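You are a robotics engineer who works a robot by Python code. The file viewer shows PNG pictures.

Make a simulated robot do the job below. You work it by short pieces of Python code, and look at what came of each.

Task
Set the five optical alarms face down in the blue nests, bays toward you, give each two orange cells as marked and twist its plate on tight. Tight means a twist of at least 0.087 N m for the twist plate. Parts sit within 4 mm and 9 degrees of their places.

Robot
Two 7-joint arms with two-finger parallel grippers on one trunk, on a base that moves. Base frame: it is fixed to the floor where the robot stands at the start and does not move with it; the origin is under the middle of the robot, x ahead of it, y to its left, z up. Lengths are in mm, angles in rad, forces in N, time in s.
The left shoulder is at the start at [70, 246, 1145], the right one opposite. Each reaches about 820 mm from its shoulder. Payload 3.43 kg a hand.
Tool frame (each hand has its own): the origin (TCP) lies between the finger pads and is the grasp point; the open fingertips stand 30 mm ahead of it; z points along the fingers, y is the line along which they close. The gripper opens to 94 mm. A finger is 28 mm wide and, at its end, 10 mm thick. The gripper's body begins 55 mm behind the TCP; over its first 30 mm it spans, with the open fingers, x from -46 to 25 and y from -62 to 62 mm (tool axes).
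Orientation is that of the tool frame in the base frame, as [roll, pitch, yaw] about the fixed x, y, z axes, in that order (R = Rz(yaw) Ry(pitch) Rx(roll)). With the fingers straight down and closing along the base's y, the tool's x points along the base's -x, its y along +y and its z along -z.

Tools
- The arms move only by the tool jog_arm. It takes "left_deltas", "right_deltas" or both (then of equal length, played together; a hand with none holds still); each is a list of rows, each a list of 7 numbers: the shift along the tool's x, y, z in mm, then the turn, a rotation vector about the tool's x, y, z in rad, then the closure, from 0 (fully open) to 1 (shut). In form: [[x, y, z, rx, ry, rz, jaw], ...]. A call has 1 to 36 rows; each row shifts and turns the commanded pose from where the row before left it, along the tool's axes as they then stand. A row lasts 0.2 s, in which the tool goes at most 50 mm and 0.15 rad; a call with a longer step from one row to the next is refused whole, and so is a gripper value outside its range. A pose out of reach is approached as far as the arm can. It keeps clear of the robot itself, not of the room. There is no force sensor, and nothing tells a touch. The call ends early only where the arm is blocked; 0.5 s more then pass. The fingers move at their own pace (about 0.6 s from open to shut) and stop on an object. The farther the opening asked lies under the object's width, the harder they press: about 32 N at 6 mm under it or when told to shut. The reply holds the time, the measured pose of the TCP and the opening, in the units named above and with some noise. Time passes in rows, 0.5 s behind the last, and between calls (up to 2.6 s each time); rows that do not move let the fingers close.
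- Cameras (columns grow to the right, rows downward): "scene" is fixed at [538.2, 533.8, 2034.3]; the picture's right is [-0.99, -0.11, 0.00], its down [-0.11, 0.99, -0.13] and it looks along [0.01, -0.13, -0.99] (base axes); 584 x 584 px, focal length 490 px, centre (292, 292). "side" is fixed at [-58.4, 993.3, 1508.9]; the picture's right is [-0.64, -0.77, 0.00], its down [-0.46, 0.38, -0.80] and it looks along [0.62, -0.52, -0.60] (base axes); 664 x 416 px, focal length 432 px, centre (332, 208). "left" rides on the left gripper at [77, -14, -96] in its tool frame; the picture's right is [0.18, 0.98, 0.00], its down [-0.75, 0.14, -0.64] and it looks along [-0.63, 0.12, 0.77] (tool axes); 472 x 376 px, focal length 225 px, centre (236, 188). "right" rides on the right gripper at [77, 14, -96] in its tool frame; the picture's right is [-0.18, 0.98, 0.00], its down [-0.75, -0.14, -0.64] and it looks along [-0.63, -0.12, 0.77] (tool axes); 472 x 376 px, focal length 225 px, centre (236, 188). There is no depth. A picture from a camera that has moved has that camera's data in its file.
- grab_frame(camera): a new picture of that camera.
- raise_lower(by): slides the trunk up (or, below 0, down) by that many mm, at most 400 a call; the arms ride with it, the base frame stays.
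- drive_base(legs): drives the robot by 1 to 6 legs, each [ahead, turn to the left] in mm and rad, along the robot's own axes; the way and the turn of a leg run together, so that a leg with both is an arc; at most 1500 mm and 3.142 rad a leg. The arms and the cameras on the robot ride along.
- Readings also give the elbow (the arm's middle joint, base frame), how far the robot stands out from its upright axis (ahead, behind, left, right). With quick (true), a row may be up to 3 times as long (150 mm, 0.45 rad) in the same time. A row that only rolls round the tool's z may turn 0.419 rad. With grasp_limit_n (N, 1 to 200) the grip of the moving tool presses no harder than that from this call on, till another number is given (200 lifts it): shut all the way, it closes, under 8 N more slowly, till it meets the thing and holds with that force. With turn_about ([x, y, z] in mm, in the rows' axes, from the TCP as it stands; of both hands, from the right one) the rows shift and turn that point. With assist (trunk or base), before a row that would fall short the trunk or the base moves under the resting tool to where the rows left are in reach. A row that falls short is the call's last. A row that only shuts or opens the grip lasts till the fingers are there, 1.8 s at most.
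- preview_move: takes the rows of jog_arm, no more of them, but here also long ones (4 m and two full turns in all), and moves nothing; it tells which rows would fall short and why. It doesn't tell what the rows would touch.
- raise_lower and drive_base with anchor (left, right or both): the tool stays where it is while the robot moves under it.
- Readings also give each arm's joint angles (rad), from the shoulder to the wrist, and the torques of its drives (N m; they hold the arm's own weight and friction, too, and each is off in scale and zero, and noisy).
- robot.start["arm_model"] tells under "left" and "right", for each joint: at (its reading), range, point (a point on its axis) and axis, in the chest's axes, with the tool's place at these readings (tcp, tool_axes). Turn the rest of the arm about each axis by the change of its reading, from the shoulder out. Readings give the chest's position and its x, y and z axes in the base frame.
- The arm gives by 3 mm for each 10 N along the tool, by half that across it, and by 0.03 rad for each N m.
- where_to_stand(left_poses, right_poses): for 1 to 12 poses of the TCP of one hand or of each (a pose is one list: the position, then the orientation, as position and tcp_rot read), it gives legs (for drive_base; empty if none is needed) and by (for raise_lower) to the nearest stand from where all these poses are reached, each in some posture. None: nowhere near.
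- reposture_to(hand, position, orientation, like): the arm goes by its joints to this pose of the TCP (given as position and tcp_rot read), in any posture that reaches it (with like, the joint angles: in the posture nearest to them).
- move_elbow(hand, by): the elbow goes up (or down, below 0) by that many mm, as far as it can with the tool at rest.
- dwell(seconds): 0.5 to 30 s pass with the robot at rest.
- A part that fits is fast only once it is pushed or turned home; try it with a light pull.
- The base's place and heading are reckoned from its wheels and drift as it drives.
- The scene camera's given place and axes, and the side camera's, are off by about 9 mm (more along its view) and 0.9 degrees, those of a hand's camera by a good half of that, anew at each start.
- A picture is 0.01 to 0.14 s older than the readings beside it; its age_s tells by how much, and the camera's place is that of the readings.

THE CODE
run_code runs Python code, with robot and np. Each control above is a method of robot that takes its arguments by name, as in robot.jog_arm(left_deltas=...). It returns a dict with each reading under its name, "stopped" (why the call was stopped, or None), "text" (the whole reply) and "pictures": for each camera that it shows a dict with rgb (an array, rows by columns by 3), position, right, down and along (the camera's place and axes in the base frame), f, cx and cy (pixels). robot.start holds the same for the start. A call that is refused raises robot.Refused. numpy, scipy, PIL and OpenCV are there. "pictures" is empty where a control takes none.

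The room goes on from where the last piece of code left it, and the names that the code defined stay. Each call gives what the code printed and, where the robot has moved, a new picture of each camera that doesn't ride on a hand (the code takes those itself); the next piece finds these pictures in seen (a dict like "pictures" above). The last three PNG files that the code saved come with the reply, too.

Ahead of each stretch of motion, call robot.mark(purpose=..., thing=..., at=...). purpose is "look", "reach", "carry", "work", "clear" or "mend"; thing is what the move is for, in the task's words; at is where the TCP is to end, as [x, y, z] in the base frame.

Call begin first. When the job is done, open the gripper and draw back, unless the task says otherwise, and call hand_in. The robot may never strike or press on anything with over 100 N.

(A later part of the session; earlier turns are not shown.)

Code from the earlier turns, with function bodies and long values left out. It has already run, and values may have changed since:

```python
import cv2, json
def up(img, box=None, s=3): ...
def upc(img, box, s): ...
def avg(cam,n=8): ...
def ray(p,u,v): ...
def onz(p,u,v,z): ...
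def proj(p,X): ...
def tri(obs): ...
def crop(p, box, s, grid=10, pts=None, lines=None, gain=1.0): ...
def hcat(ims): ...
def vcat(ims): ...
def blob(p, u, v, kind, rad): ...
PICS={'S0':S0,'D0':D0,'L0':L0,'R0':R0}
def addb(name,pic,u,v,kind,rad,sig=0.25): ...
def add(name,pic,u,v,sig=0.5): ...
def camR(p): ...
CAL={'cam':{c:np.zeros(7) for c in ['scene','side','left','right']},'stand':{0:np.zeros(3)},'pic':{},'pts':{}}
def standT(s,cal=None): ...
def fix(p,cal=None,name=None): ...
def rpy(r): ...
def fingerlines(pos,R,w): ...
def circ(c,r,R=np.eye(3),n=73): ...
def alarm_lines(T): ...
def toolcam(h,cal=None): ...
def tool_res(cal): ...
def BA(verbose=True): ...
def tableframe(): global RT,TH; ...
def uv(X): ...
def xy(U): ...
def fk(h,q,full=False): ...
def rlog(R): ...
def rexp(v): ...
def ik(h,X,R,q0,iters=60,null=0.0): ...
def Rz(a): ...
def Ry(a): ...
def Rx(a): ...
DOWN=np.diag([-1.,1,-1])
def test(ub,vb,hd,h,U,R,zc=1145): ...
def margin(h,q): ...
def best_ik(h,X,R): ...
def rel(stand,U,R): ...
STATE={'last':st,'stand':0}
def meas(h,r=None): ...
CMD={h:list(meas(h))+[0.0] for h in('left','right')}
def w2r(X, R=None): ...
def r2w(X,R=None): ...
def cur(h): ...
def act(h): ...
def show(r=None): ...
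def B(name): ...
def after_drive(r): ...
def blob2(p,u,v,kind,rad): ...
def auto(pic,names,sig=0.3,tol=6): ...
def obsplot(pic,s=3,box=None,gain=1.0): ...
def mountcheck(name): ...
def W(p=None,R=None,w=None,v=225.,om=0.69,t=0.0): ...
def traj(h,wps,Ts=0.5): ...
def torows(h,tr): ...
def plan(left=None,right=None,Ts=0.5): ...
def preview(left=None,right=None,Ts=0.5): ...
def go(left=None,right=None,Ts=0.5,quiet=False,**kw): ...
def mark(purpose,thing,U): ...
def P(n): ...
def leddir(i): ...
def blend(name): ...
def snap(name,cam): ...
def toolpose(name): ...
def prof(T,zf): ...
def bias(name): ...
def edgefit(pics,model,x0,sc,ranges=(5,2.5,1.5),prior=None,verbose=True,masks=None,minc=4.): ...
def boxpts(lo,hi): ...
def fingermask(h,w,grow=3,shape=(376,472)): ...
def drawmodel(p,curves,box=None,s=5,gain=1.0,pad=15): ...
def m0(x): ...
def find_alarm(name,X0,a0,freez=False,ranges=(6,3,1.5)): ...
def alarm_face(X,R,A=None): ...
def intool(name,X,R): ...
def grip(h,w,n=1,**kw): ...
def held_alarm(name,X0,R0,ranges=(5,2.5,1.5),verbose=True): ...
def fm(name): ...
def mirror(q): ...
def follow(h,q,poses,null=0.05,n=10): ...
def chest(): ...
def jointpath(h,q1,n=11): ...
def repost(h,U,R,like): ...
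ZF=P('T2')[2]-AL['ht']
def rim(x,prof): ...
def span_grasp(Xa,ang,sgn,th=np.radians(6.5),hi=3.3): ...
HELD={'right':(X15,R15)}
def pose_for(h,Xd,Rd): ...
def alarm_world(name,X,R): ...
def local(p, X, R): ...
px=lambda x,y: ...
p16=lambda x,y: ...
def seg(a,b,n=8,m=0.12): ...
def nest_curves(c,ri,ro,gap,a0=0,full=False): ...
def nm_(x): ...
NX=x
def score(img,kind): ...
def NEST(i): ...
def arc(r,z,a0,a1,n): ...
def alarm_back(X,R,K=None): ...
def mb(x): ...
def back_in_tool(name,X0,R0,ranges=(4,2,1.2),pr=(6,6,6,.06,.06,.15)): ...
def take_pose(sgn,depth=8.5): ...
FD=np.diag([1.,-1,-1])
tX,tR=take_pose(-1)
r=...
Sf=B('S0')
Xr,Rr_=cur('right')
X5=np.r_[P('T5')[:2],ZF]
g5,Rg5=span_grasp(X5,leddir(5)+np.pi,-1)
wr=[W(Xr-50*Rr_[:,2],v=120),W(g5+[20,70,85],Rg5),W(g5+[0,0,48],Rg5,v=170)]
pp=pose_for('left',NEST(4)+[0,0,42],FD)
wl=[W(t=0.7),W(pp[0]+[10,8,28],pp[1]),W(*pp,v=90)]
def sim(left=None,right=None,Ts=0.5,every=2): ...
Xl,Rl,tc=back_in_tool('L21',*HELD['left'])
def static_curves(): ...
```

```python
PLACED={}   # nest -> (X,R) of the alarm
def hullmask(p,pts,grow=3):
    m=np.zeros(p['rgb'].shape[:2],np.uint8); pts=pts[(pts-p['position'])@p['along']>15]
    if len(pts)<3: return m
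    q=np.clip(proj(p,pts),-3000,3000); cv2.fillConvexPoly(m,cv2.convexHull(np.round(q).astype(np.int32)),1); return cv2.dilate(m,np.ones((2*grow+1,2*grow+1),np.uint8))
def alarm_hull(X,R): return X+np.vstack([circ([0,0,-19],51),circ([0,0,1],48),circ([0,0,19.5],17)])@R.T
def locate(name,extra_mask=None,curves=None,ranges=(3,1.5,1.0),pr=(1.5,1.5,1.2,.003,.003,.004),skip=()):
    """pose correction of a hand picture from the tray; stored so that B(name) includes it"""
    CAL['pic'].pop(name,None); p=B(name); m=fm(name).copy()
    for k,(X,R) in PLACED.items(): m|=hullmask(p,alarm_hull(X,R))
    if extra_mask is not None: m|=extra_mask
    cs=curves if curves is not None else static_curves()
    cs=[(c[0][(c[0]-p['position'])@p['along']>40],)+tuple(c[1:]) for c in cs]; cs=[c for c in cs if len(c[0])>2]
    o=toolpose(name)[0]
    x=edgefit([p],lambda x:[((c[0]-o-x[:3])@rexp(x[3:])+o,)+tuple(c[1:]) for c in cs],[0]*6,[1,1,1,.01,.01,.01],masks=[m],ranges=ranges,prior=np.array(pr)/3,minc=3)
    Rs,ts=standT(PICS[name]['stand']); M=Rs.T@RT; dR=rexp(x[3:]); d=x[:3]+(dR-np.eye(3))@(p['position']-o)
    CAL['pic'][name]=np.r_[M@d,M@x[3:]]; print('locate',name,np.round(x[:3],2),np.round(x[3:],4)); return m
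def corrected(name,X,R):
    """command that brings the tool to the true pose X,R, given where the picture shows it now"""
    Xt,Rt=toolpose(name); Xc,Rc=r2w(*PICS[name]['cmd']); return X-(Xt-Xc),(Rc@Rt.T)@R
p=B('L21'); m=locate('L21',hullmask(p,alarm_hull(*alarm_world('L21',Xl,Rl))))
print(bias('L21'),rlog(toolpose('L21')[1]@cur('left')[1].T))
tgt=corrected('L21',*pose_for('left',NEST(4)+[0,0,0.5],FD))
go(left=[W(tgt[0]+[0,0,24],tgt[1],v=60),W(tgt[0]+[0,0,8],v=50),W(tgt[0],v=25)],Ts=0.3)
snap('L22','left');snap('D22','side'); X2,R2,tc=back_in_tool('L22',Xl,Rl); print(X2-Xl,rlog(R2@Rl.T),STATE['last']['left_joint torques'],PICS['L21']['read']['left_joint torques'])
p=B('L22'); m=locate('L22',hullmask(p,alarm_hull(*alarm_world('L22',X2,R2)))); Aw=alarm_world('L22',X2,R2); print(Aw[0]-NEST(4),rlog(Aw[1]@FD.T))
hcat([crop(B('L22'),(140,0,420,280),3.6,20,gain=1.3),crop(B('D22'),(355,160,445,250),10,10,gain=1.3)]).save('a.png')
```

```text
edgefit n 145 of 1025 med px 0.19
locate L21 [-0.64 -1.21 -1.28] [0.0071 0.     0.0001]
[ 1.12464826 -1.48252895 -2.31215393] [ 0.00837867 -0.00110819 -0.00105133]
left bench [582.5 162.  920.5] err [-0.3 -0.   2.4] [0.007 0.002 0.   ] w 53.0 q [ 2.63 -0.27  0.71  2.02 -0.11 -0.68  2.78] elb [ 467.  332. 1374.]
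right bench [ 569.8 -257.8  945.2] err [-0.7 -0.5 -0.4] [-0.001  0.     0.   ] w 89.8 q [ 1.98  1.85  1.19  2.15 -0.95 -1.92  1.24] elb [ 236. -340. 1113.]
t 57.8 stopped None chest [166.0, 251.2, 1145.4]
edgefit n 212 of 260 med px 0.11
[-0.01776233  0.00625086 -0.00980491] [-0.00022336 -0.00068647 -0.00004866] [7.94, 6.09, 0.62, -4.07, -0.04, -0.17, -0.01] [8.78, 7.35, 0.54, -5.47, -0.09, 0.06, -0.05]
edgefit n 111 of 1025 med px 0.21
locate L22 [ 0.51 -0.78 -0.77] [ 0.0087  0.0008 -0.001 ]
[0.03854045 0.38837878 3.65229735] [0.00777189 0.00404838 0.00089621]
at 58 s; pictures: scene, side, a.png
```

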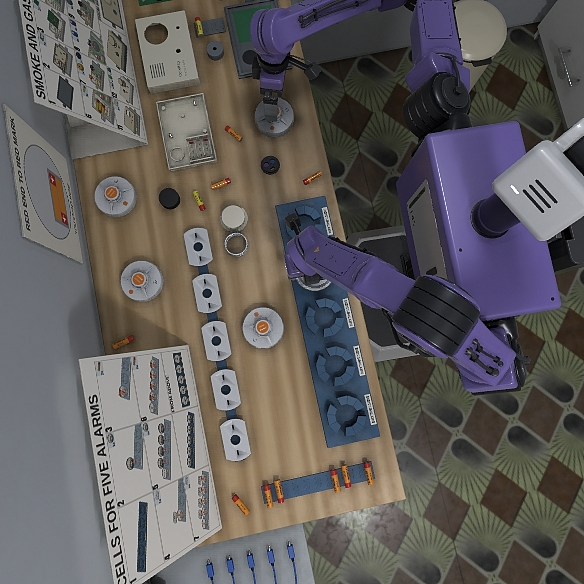

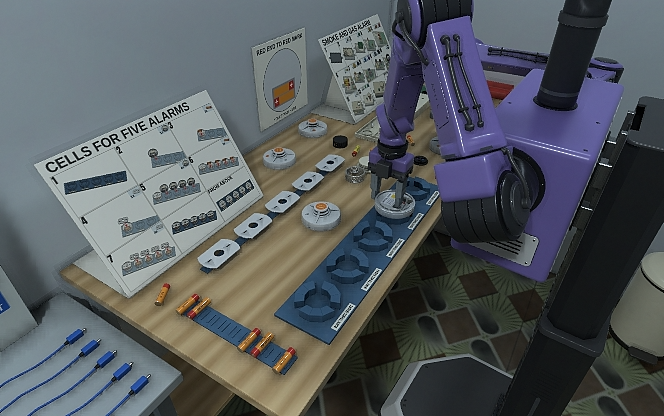

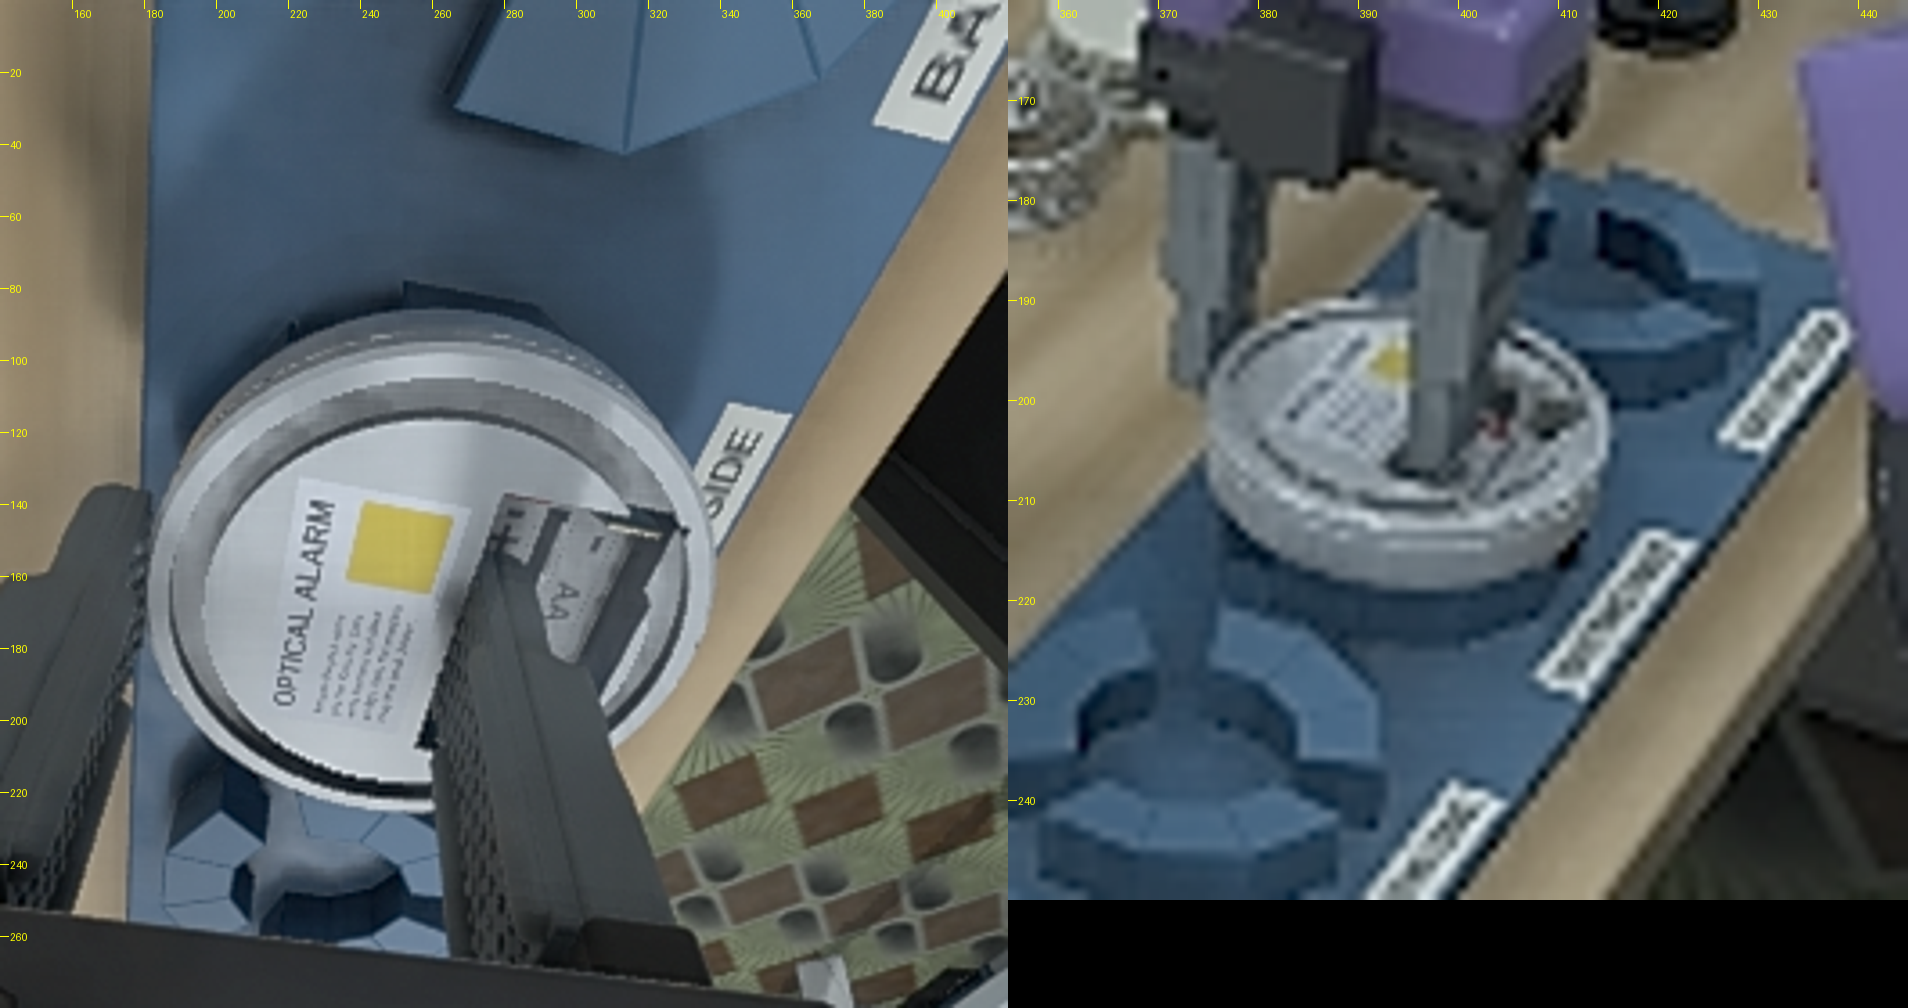

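```python
c,Rc=cur('left')
mark('work','optical alarm 1',c+[0,0,-3])
r=go(left=[W(c+[0,0,-4],v=20)],Ts=0.2); print(r['left_joint torques'])
snap('L23','left'); X2,R2,tc=back_in_tool('L23',Xl,Rl); p=B('L23'); m=locate('L23',hullmask(p,alarm_hull(*alarm_world('L23',X2,R2)))); Aw=alarm_world('L23',X2,R2); print(X2-Xl,Aw[0]-NEST(4),rlog(Aw[1]@FD.T))
r=go(left=[W(c+[0,0,7],v=25)],Ts=0.2); print(r['left_joint torques'])
snap('L24','left'); X2,R2,tc=back_in_tool('L24',Xl,Rl); p=B('L24'); m=locate('L24',hullmask(p,alarm_hull(*alarm_world('L24',X2,R2)))); Aw=alarm_world('L24',X2,R2); print(X2-Xl,Aw[0]-NEST(4),rlog(Aw[1]@FD.T))
```

```text
left bench [582.5 162.  920.5] err [-0.3 -0.   6.4] [0.007 0.002 0.   ] w 53.0 q [ 2.61 -0.25  0.72  2.01 -0.15 -0.69  2.81] elb [ 470.  337. 1370.]
right bench [ 570.3 -256.2  945.5] err [-0.3  1.1 -0.1] [-0.001  0.     0.   ] w 89.8 q [ 1.98  1.85  1.18  2.15 -0.95 -1.92  1.23] elb [ 234. -340. 1114.]
t 58.7 stopped None chest [166.4, 251.0, 1145.1]
[6.01, 4.02, 0.16, -2.49, -0.35, 0.0, 0.0]
edgefit n 212 of 260 med px 0.11
edgefit n 111 of 1025 med px 0.19
locate L23 [ 0.58 -0.79 -0.87] [ 0.0085  0.0018 -0.001 ]
[-0.01914529  0.01231862 -0.01107941] [0.06429342 0.40822585 3.57206383] [0.00754564 0.00539485 0.00109821]
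left bench [584.  161.2 924.8] err [ 1.2 -0.8 -0.3] [0.007 0.001 0.   ] w 53.0 q [ 2.62 -0.24  0.73  2.02 -0.14 -0.7   2.81] elb [ 468.  343. 1379.]
right bench [ 569.8 -257.5  944.9] err [-0.8 -0.2 -0.7] [-0.001  0.     0.   ] w 89.8 q [ 1.98  1.85  1.18  2.15 -0.95 -1.92  1.24] elb [ 235. -338. 1115.]
t 59.8 stopped None chest [166.5, 252.2, 1145.2]
[10.33, 7.32, 1.78, -5.59, 0.05, -0.06, 0.03]
edgefit n 211 of 260 med px 0.12
edgefit n 118 of 1025 med px 0.21
locate L24 [ 0.03 -0.45 -1.21] [ 0.0069  0.0029 -0.0014]
[-0.0241341   0.0062546  -0.00526468] [0.48498033 0.12462981 8.5408634 ] [0.00658075 0.00452705 0.00057788]
at 60 s; pictures: scene, side
```

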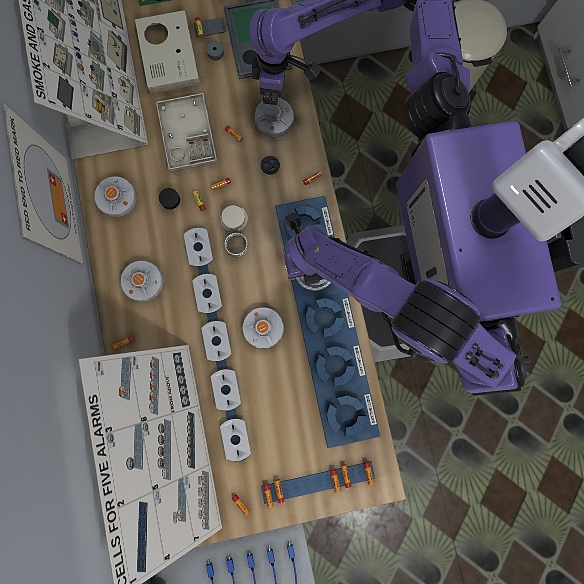

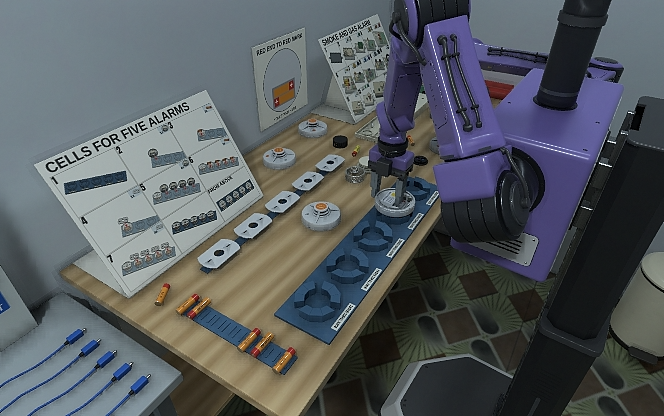

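```python
SEAT=3.3
xa=find_alarm('R21',X5,leddir(5)); print(xa,X5,leddir(5),bias('R21'))
g,Rg=span_grasp(xa[:3],xa[3]+np.pi,-1,hi=2.6); gc,Rgc=corrected('R21',g,Rg)
mark('carry','optical alarm 1',c+[0,0,1.5])
go(left=[W(c+[0,0,1.5],v=15)],right=[W(gc+[0,0,16],Rgc,v=90),W(gc,Rgc,85,v=50)],Ts=0.3)
snap('R25','right'); Xe=Rg.T@(xa[:3]-g); Re=Rg.T@Rz(xa[3]); X_,R_,tc=held_alarm('R25',Xe,Re); print(Xe,X_,rlog(R_@Re.T))
def grip2(left=None,right=None,**kw):
    d={}
    for h,w in(('left',left),('right',right)):
        if w is not None: j=float(np.clip(1-w/94.,0,1)); d[h+'_deltas']=[[0,0,0,0,0,0,j]]; CMD[h][2]=j
    r=robot.jog_arm(**d,**kw); STATE['last']=r; show(); return r
assert np.linalg.norm(X_-Xe)<3
mark('reach','optical alarm 2',gc)
r=grip2(left=64,right=60)
snap('R26','right');snap('L26','left'); X_,R_,tc=held_alarm('R26',X_,R_); print(X_,rlog(R_@Re.T)); HELD['right']=(X_,R_)
X2,R2,tl=back_in_tool('L26',Xl,Rl); print(X2-Xl,rlog(R2@Rl.T))
hcat([drawmodel(tc,alarm_face(X_,R_),(120,50,350,250),4),drawmodel(tl,alarm_back(X2,R2),(140,60,370,260),4)]).save('a.png')
```

```text
edgefit n 212 of 210 med px 0.13
[ 576.10165775 -242.27898936  869.72266806    1.22973275] [ 575.89656847 -242.32757811  869.35969492] 1.2278565584517842 [-0.07330273 -0.59622973 -0.75835908]
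left bench [583.3 160.4 919.6] err [ 0.5 -1.6  0. ] [0.005 0.001 0.   ] w 53.0 q [ 2.62 -0.26  0.72  2.02 -0.15 -0.69  2.81] elb [ 472.  335. 1374.]
right bench [ 570.6 -256.6  897.8] err [-0.3  0.  -0.2] [-0.002  0.005  0.003] w 86.1 q [ 1.95  1.84  1.07  2.14 -1.1  -1.74  1.14] elb [ 234. -336. 1109.]
t 61.2 stopped None chest [166.4, 252.1, 1145.3]
edgefit n 158 of 210 med px 0.2
[-0.         12.68513124 29.12435391] [-0.33939962 12.35747171 30.50238705] [ 0.00080636 -0.01014426  0.06064245]
left bench [583.1 160.4 919.5] err [ 0.3 -1.7 -0.1] [0.005 0.001 0.   ] w 63.9 q [ 2.62 -0.26  0.72  2.01 -0.15 -0.69  2.81] elb [ 472.  335. 1374.]
right bench [ 570.1 -255.4  899.7] err [-0.7  1.2  1.7] [ 0.005 -0.004 -0.   ] w 71.6 q [ 1.95  1.86  1.07  2.14 -1.1  -1.73  1.13] elb [ 231. -340. 1110.]
t 62.0 stopped None chest [166.3, 252.3, 1145.2]
edgefit n 148 of 210 med px 0.18
[-0.27219442 12.71514898 31.00615312] [ 0.01367909  0.0008615  -0.01924518]
edgefit n 242 of 260 med px 0.13
[-0.06791201 -0.1455561  -0.01870107] [ 0.00100365  0.00041404 -0.00013185]
at 62 s; pictures: scene, side, a.png
```

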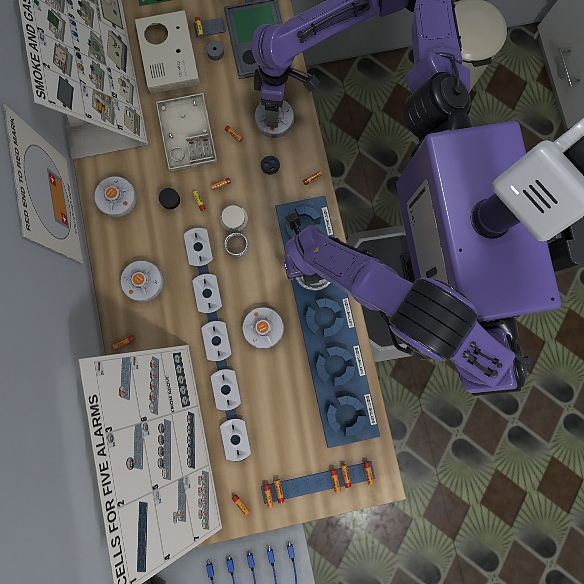

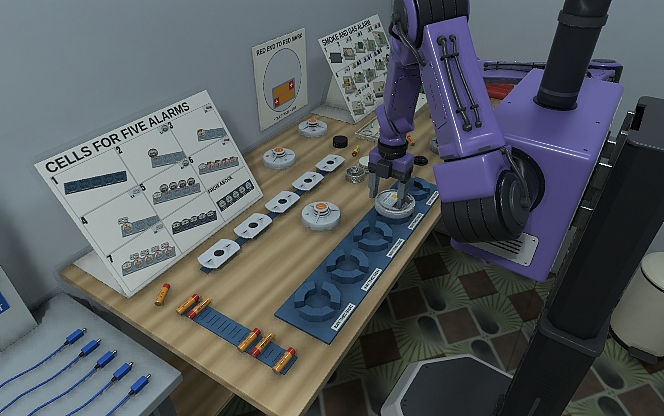

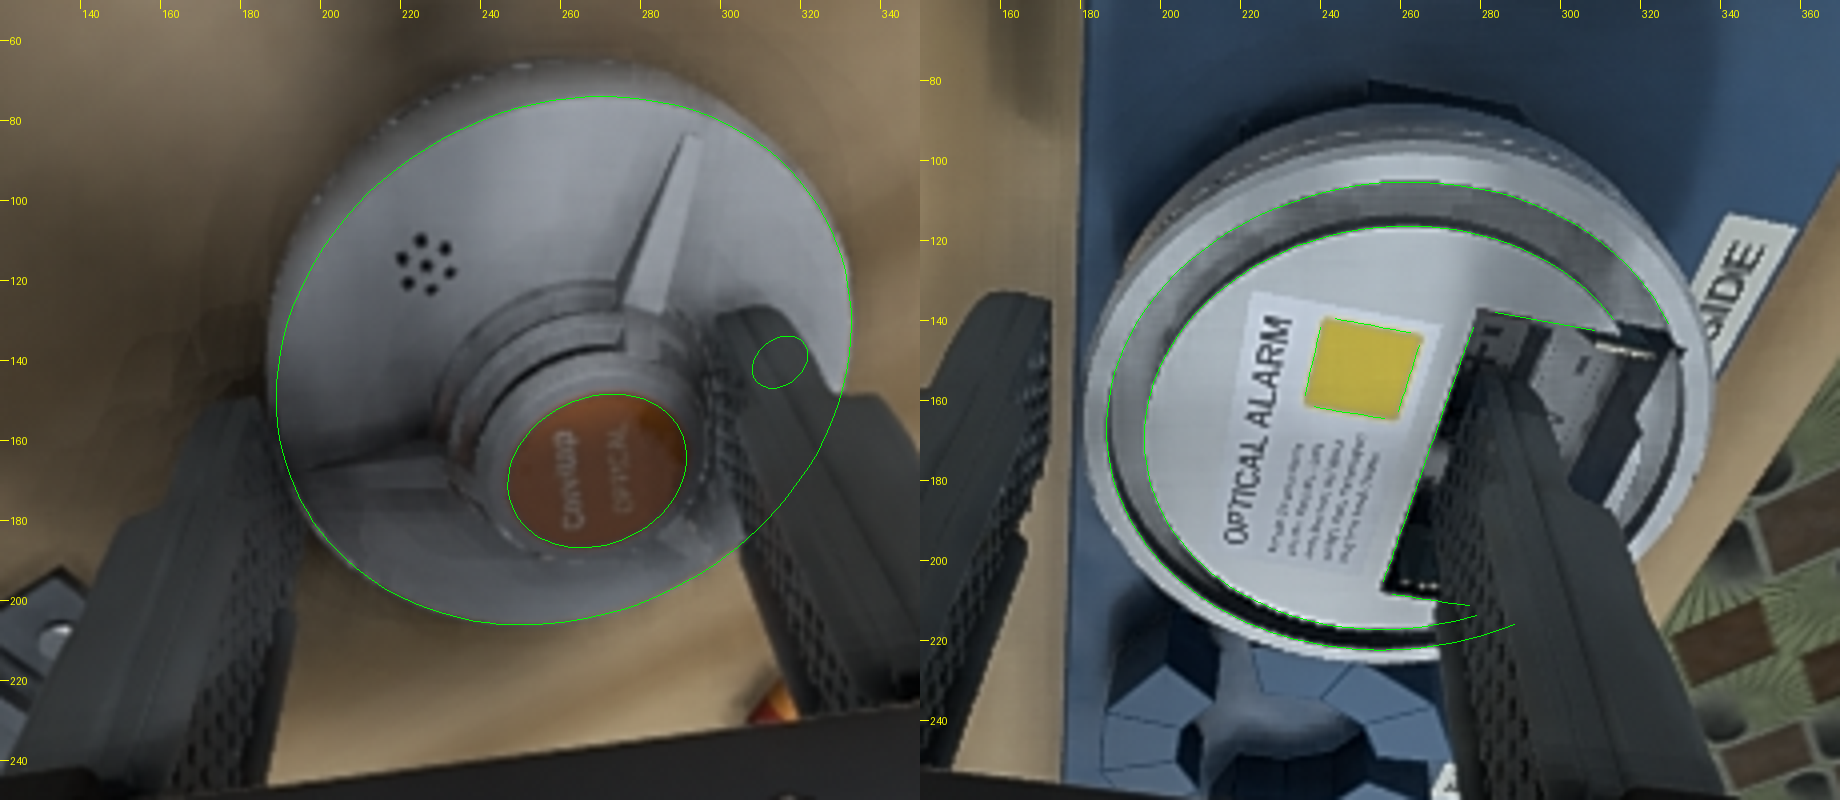

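```python
PLACED[4]=(NEST(4)+[0,0,SEAT],FD)
HELD['right']=(X_,rexp(rlog(R_@Re.T)*[1,1,0])@Re); HELD['left']=None
from scipy.spatial import cKDTree
def boxsurf(lo,hi,st=6):
    g=[np.linspace(a,b,max(2,int(np.ceil((b-a)/st))+1)) for a,b in zip(lo,hi)]; G=np.stack(np.meshgrid(*g,indexing='ij'),-1).reshape(-1,3)
    return G[(np.isclose(G,lo)|np.isclose(G,hi)).any(1)]
def cylsurf(c,r,z0,z1,st=6,caps=True):
    o=[circ([c[0],c[1],z],r,n=max(8,int(6.3*r/st))) for z in np.linspace(z0,z1,max(2,int((z1-z0)/st)+1))]
    if caps: o+=[circ([c[0],c[1],z],rr,n=max(4,int(6.3*rr/st))) for z in(z0,z1) for rr in np.arange(1,r,st)]
    return np.vstack(o)
ALPTS=np.vstack([cylsurf([0,0],50,-18.5,0),cylsurf([0,0],20,0,19.3)])
def handpts(h,w,held=True):
    o=[boxsurf((-25,-47,-115),(25,47,-55)),boxsurf((-46,-16,-95),(-25,16,-62)),cylsurf([0,0],40,-160,-115),cylsurf([0,0],52,-235,-160,9),boxsurf((62,-18,-130),(108,18,-86))+[0,-14 if h=='left' else 14,0]]
    for s in(1,-1): o+=[boxsurf((-14,w/2,8),(14,w/2+10,30),4)*[1,s,1],boxsurf((-15,w/2,-60),(15,w/2+16,8))*[1,s,1]]
    if held and HELD.get(h) is not None: o.append(HELD[h][0]+(HELD[h][2] if len(HELD[h])>2 else ALPTS)@HELD[h][1].T)
    return np.vstack(o)
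ENV={}
def setenv():
    ENV['tray']=boxsurf((495,-18,851),(620,570,856.4),8)
    for i in range(1,6): ENV[f'nest{i}']=cylsurf(NEST(i),45,856,875.3)
    for i,(X,R) in PLACED.items(): ENV[f'placed{i}']=X+ALPTS@R.T
    t=np.linspace(0,1,45)[:,None,None]; s=np.linspace(0,1,60)[None,:,None]
    ENV['sheet1']=(np.array([887,270,851])+t*np.array([152,0,264])+s*np.array([0,422,0])).reshape(-1,3)
    ENV['sheet2']=(np.array([893,-235,851])+t*np.array([152,0,264])+s*np.array([0,-422,0])).reshape(-1,3)
    ENV['wall']=(np.array([1088,-400,851])+t*np.array([0,0,400])+np.linspace(0,1,140)[None,:,None]*np.array([0,1100,0])).reshape(-1,3)
setenv()
for i in(2,3,4): ENV[f'alarm{i}']=np.r_[P(f'T{i}')[:2],ZF]+ALPTS
for i in range(1,6): ENV[f'plate{i}']=boxsurf(P(f'H{i}')+[-30,-50,-8],P(f'H{i}')+[30,50,1])
Sf=B('S0')
for n,(u,v,z,r_) in dict(cap=(233.5,217.7,878,31),black=(169.3,198.5,873,26),disc=(270.3,165.2,858,24)).items():
    c_=onz(Sf,u,v,z); ENV[n]=cylsurf(c_,r_,851,z); print(n,np.round(c_))
RING0=onz(Sf,250.4,268,873); RING1=onz(Sf,236.3,244.4,873); print(RING0,RING1); ENV['ring']=cylsurf(RING1,28,851,874,caps=False)
ENV['basebox']=boxsurf(onz(Sf,216.5,160.5,865)*[1,1,0]+[0,-165,851],onz(Sf,216.5,160.5,865)*[1,1,0]+[118,0,868]); print(ENV['basebox'].min(0),ENV['basebox'].max(0))
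ENV['graybox']=boxsurf((504,-530,851),(640,-362,868))
def check(left=None,right=None,Ts=0.5,ignore=(),lim=25):
    T,n=plan(left,right,Ts); res={}
    trees={k:cKDTree(v) for k,v in ENV.items() if k not in ignore}
    for k in range(n):
        Pn={}
        for h in CMD:
            U,R,j=T[h][k] if h in T else (*cur(h),CMD[h][2])
            w=94*(1-j) if HELD.get(h) is None else STATE['last'][h+'_grip_width']
            Pn[h]=U+handpts(h,w)@R.T
            if h not in T: continue
            cand=[('table',Pn[h][:,2].min()-851.3)]+[(e,t.query(Pn[h][::1],distance_upper_bound=lim)[0].min()) for e,t in trees.items() if (np.maximum(t.mins-Pn[h].max(0),Pn[h].min(0)-t.maxes)<lim).all()]
            for e,d in cand:
                if d<lim: res.setdefault(h[0]+'-'+e,[]).append((k,int(round(d))))
        d=cKDTree(Pn['left']).query(Pn['right'],distance_upper_bound=40)[0].min()
        if d<40: res.setdefault('hands',[]).append((k,int(round(d))))
    print('rows',n,*[f"\n  {k}: "+' '.join(f'{a}:{b}' for a,b in v) for k,v in res.items()])
HX=np.array([672,165,990.]); RaH=Rx(np.pi/2)@Rz(np.pi/2)
Xr,Rr_=cur('right'); A0=(Xr+Rr_@HELD['right'][0],Rr_@HELD['right'][1])
wr=[W(*pose_for('right',A0[0]+[0,2,25],A0[1]),v=55),W(*pose_for('right',A0[0]+[12,45,70],Rz(np.pi/2)),v=130,om=.55),W(*pose_for('right',HX,RaH),om=.52)]
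G=(HX+RaH@tX,RaH@tR); Xc,Rc=cur('left')
wl=[W(Xc+[0,0,32],v=90),W([650,270,1015],Rc@rexp(rlog(Rc.T@G[1])*0.7)),W(G[0]-28*G[1][:,2],G[1],65)]
check(wl,wr); preview(wl,wr)
```

```text
cap [725.  -4. 878.]
black [868. -84. 873.]
disc [ 611. -122.  858.]
[709.83725418 123.68114629 873.        ] [731.43647184  60.58923738 873.        ]
[ 738.43822167 -323.31257315  851.        ] [ 856.43822167 -158.31257315  868.        ]
rows 24 
  l-nest4: 0:18 
  l-placed4: 0:1 1:6 2:18 
  r-table: 0:0 1:7 2:17 
  hands: 21:33 22:23 23:19
24 rows: every row is in reach
at 62 s; pictures: scene, side
```

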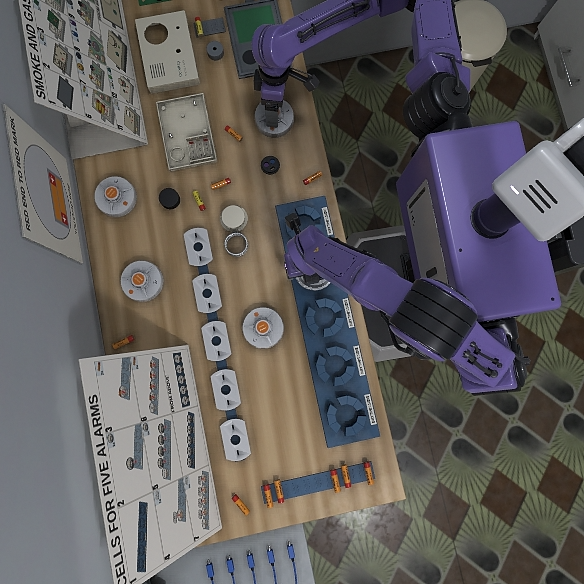

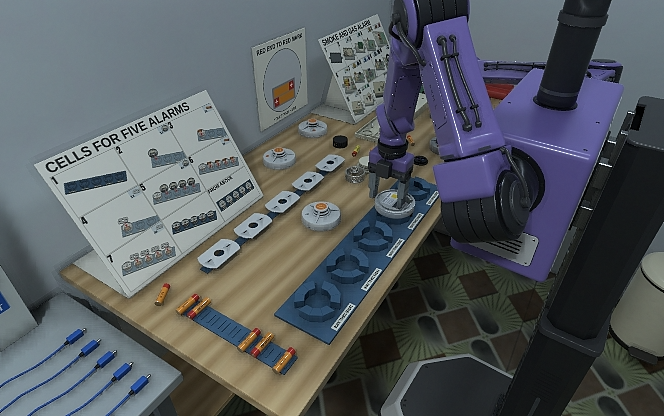

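```python
mark('carry','optical alarm 2',pose_for('right',HX,RaH)[0])
go(wl,wr)
cnt=[30]
def sn(cam):
    cnt[0]+=1; n=cam[0].upper()+str(cnt[0]) if cam!='side' else 'D'+str(cnt[0]); snap(n,cam); return n
def see_handover(giver,taker,sgn):
    ng=sn(giver); nt=sn(taker)
    X0,R0=HELD[giver][:2]; X1,R1,tg=held_alarm(ng,X0,R0); print('slip in giver',np.round(X1-X0,2),np.round(rlog(R1@R0.T),3))
    Aw=alarm_world(ng,X0,R0); Xe,Re=intool(nt,*Aw); Xl,Rl,tc=back_in_tool(nt,Xe,Re); print('taker sees',np.round(Xl-Xe,2),np.round(rlog(Rl@Re.T),3))
    hcat([drawmodel(tg,alarm_face(X1,R1),(120,50,360,250),4,gain=1.3),drawmodel(tc,alarm_back(Xl,Rl),(130,40,370,240),4,gain=1.5)]).save('a.png')
    Xc,Rc=cur(taker); tX,tR=take_pose(sgn); A=(Xc+Rc@Xl,Rc@Rl)
    return (A[0]+A[1]@tX,A[1]@tR)
G2=see_handover('right','left',-1); print(G2[0]-G[0],rlog(G2[1]@G[1].T))
```

```text
left bench [ 674.1  232.  1013.7] err [ 2.1 -0.2  1.3] [ 0.001  0.003 -0.001] w 63.9 q [ 1.13  1.12  1.68  2.03  0.13 -0.72 -0.12] elb [ 469.  674. 1081.]
right bench [671.3 135.  973.5] err [-0.4 -0.9  0. ] [-0.002  0.001  0.005] w 71.6 q [ 1.3   0.94  1.33  1.84  0.57 -0.95 -0.46] elb [ 467. -283. 1086.]
t 67.4 stopped None chest [166.7, 252.5, 1145.0]
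edgefit n 124 of 210 med px 0.17
slip in giver [ 2.57  0.01 -2.77] [-0.006  0.02  -0.028]
edgefit n 242 of 260 med px 0.12
taker sees [0.55 0.26 0.16] [0.003 0.001 0.002]
[-3.35493168  0.52524143 -1.63847144] [-0.00686787 -0.00361949  0.00423256]
at 67 s; pictures: scene, side, a.png
```

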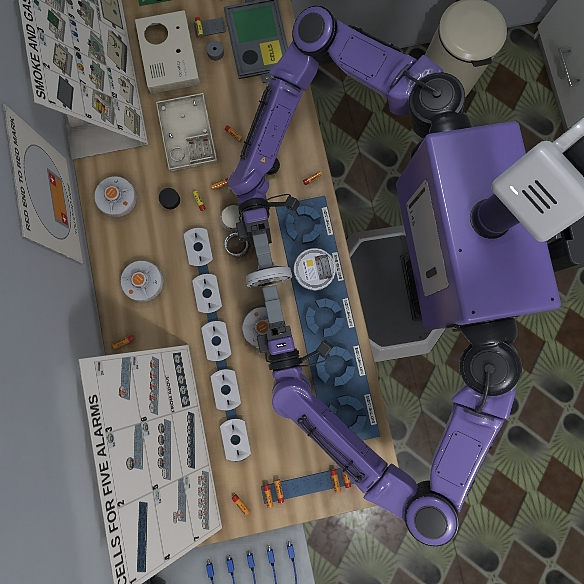

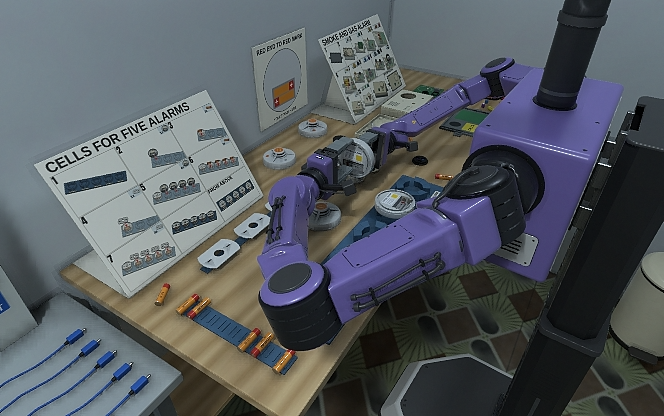

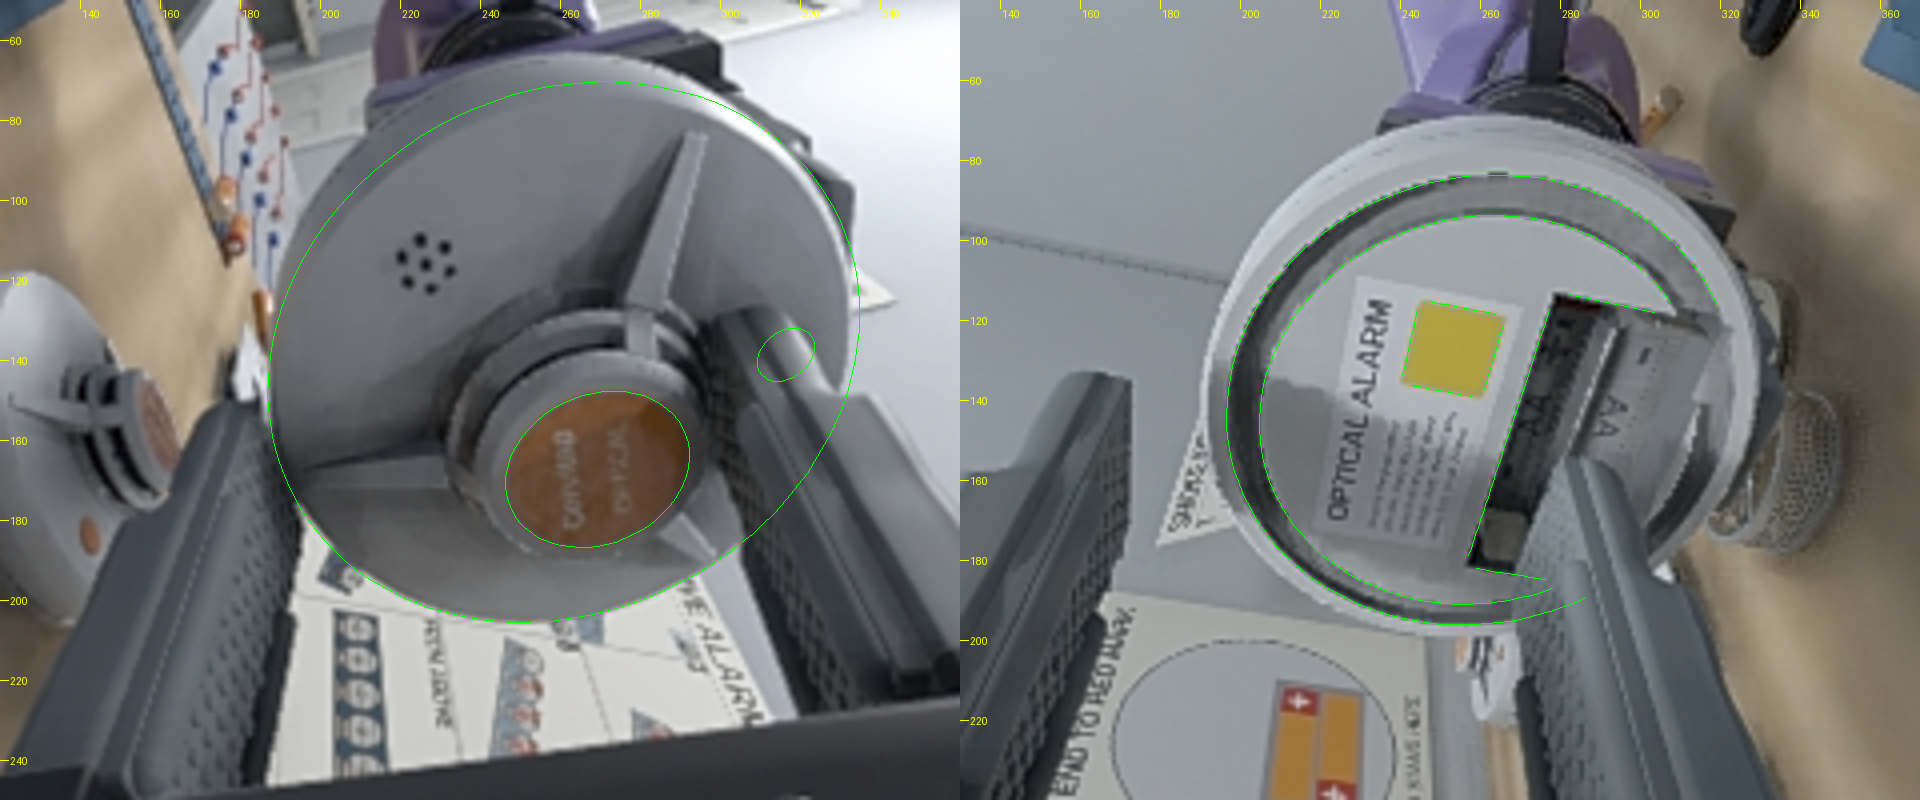

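```python
def take(giver,taker,G2,sgn,thing):
    tX,tR=take_pose(sgn); Xc,Rc=cur(taker); e=act(taker)[0]-Xc; Gx=G2[0]+0.4*e
    mark('reach',thing,Gx)
    go(**{taker:[W(Gx-12*G2[1][:,2],G2[1],v=55),W(Gx,v=40)]},Ts=0.3,quiet=True)
    n=sn(taker); Xl,Rl,tc=back_in_tool(n,-tR.T@tX,tR.T); d=Xl+tR.T@tX; print('before closing off by',np.round(d,2),np.round(rlog(Rl@tR),3))
    assert abs(d[1])<3.5 and abs(d[0])<5 and -3<d[2]<2.5
    r=grip(taker,44); assert 51<r[taker+'_grip_width']<57
    Xr,Rr_=cur(giver); mark('clear',thing,Xr-50*Rr_[:,2])
    r=grip(giver,90); HELD[giver]=None
    n=sn(taker); Xl,Rl,tc=back_in_tool(n,Xl,Rl); print('held',np.round(Xl,2),np.round(rlog(Rl@tR),3)); HELD[taker]=(Xl,Rl)
    drawmodel(tc,alarm_back(Xl,Rl),(130,60,370,260),4,gain=1.5).save('a.png')
take('right','left',G2,-1,'optical alarm 2')
# next: left to nest 3, right to the mesh ring
Xr,Rr_=cur('right')
pp=pose_for('left',NEST(3)+[0,0,42],FD)
wl=[W(t=0.6),W(pp[0]+[10,0,28],pp[1]),W(*pp,v=90)]
d=RING0-RING1; print(np.degrees(np.arctan2(d[1],d[0])))
Rring=Rz(np.radians(-65))@DOWN
wr=[W(Xr-48*Rr_[:,2]+[0,0,4],v=120),W([735,58,985],Rring,80),W([731.4,60.6,935],Rring,80,v=100)]
check(wl,wr); preview(wl,wr)
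```

```text
edgefit n 239 of 260 med px 0.14
before closing off by [ 0.35 -0.81  0.1 ] [ 0.004 -0.004 -0.006]
left bench [ 668.7  203.7 1011.3] err [-0.8 -0.9 -0. ] [ 0.004 -0.    -0.001] w 52.8 q [ 1.12  1.05  1.67  2.03  0.11 -0.63 -0.17] elb [ 480.  666. 1074.]
right bench [670.  135.5 973.1] err [-1.7 -0.3 -0.4] [0.001 0.002 0.003] w 71.2 q [ 1.3   0.94  1.33  1.84  0.57 -0.95 -0.46] elb [ 466. -280. 1088.]
t 69.4 stopped None chest [166.5, 252.5, 1145.0]
left bench [ 670.8  204.6 1010.4] err [ 1.4  0.  -0.9] [ 0.002 -0.     0.001] w 52.8 q [ 1.12  1.05  1.67  2.03  0.11 -0.63 -0.17] elb [ 481.  666. 1075.]
right bench [669.9 135.5 973.4] err [-1.8 -0.3 -0.1] [0.001 0.002 0.003] w 90.4 q [ 1.3   0.94  1.33  1.84  0.57 -0.95 -0.46] elb [ 466. -280. 1088.]
t 70.1 stopped None chest [166.6, 252.4, 1145.0]
edgefit n 210 of 260 med px 0.12
held [ 0.76 21.93 39.01] [ 0.002 -0.001 -0.007]
108.8983979247316
rows 23 
  hands: 0:7 1:12 2:24 3:32 4:35 
  l-nest3: 22:23
23 rows: every row is in reach
at 70 s; pictures: scene, side, a.png
```

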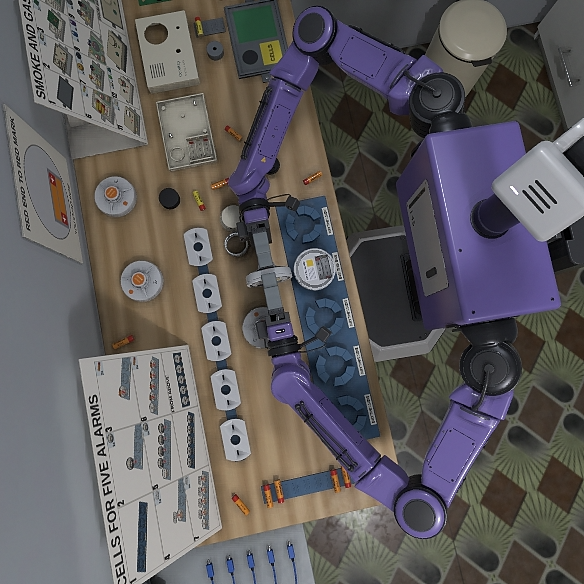

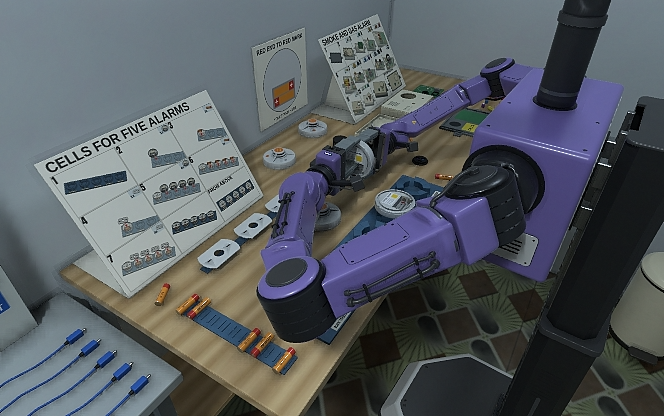

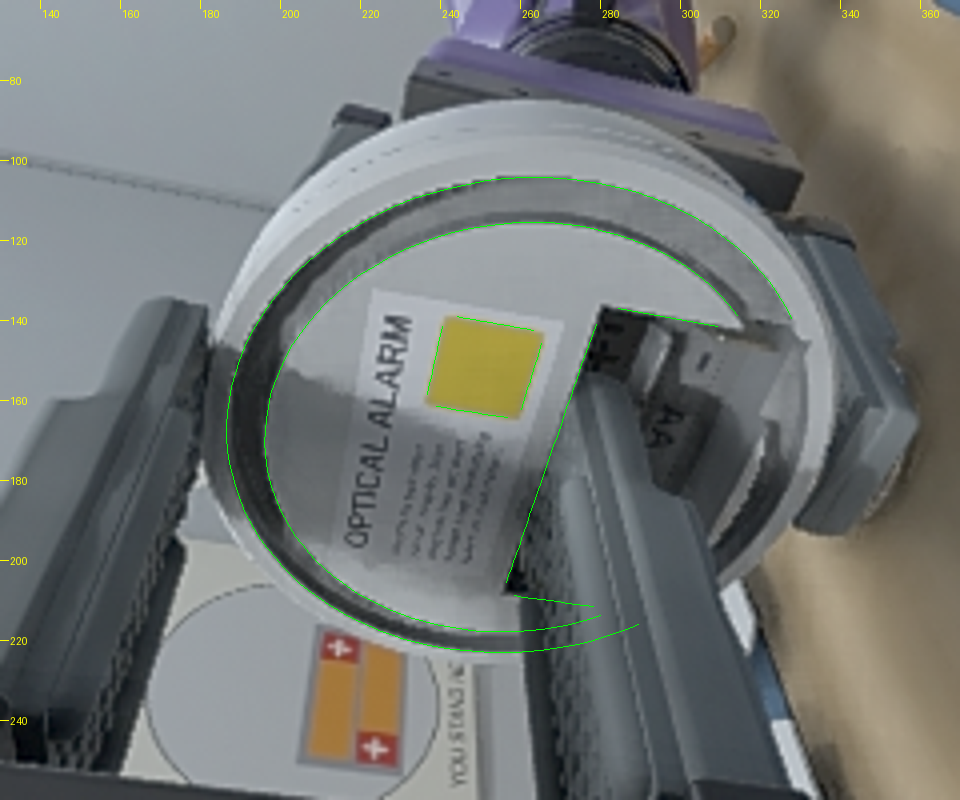

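```python
Rring=Rz(np.radians(-70))@DOWN
wr=[W(Xr-48*Rr_[:,2]+[0,0,4],v=120),W([735,58,985],Rring,76),W([731.4,60.6,935],Rring,76,v=100)]
mark('carry','optical alarm 2',pose_for('left',NEST(3)+[0,0,SEAT],FD)[0])
go(wl,wr)
def place_fix(h,N):
    n=sn(h); Xl,Rl,tc=back_in_tool(n,*HELD[h][:2]); print('slip',np.round(Xl-HELD[h][0],2),np.round(rlog(Rl@HELD[h][1].T),3)); HELD[h]=(Xl,Rl)
    locate(n,hullmask(B(n),alarm_hull(*alarm_world(n,Xl,Rl)))); print('bias',np.round(bias(n),1))
    X,R=pose_for(h,NEST(N)+[0,0,SEAT-1.5],FD); Xc,Rc=corrected(n,X,R); e=act(h)[0]-cur(h)[0]
    return Xc+0.4*e,R@rexp(0.5*rlog(R.T@Rc)),n
tX_,tR_,nl=place_fix('left',3); nr=sn('right')
hcat([drawmodel(B(nl),[c for c in static_curves() if ((c[0]-B(nl)['position'])@B(nl)['along']>20).all()],(100,0,420,280),2.6,gain=1.3),drawmodel(B(nr),[circ(RING1,28),circ([*RING1[:2],851.3],28)],(150,50,330,230),6,gain=1.2)]).save('a.png')
vcat([hcat([crop(B('R1'),(185,128,230,175),14),crop(B('L0'),(142,158,182,196),16),crop(B('D0'),(335,172,367,200),20)]),hcat([crop(B('R13'),(180,160,250,220),10),crop(B('L17'),(290,115,330,165),13,gain=1.3),crop(B('L12'),(298,128,328,175),14)])]).save('b.png')
```

```text
left bench [583.9 274.4 956.6] err [-0.3 -2.   0.4] [ 0.003 -0.001 -0.005] w 52.8 q [ 2.89 -0.15  0.47  2.3   0.2  -0.65  2.24] elb [ 410.  377. 1415.]
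right bench [730.7  61.8 936. ] err [-0.7  1.2  1. ] [-0.003 -0.005  0.004] w 76.3 q [ 2.49 -0.21  0.23  1.72  0.26 -0.86  1.68] elb [ 489.    3. 1356.]
t 75.2 stopped None chest [166.4, 252.5, 1144.9]
edgefit n 212 of 260 med px 0.15
slip [0.48 0.   0.25] [-0.001  0.002 -0.   ]
edgefit n 110 of 907 med px 0.17
locate L35 [ 1.56 -0.51 -1.87] [ 0.0093  0.     -0.0002]
bias [ 1.4 -2.4 -1.5]
at 75 s; pictures: scene, side, a.png, b.png
```

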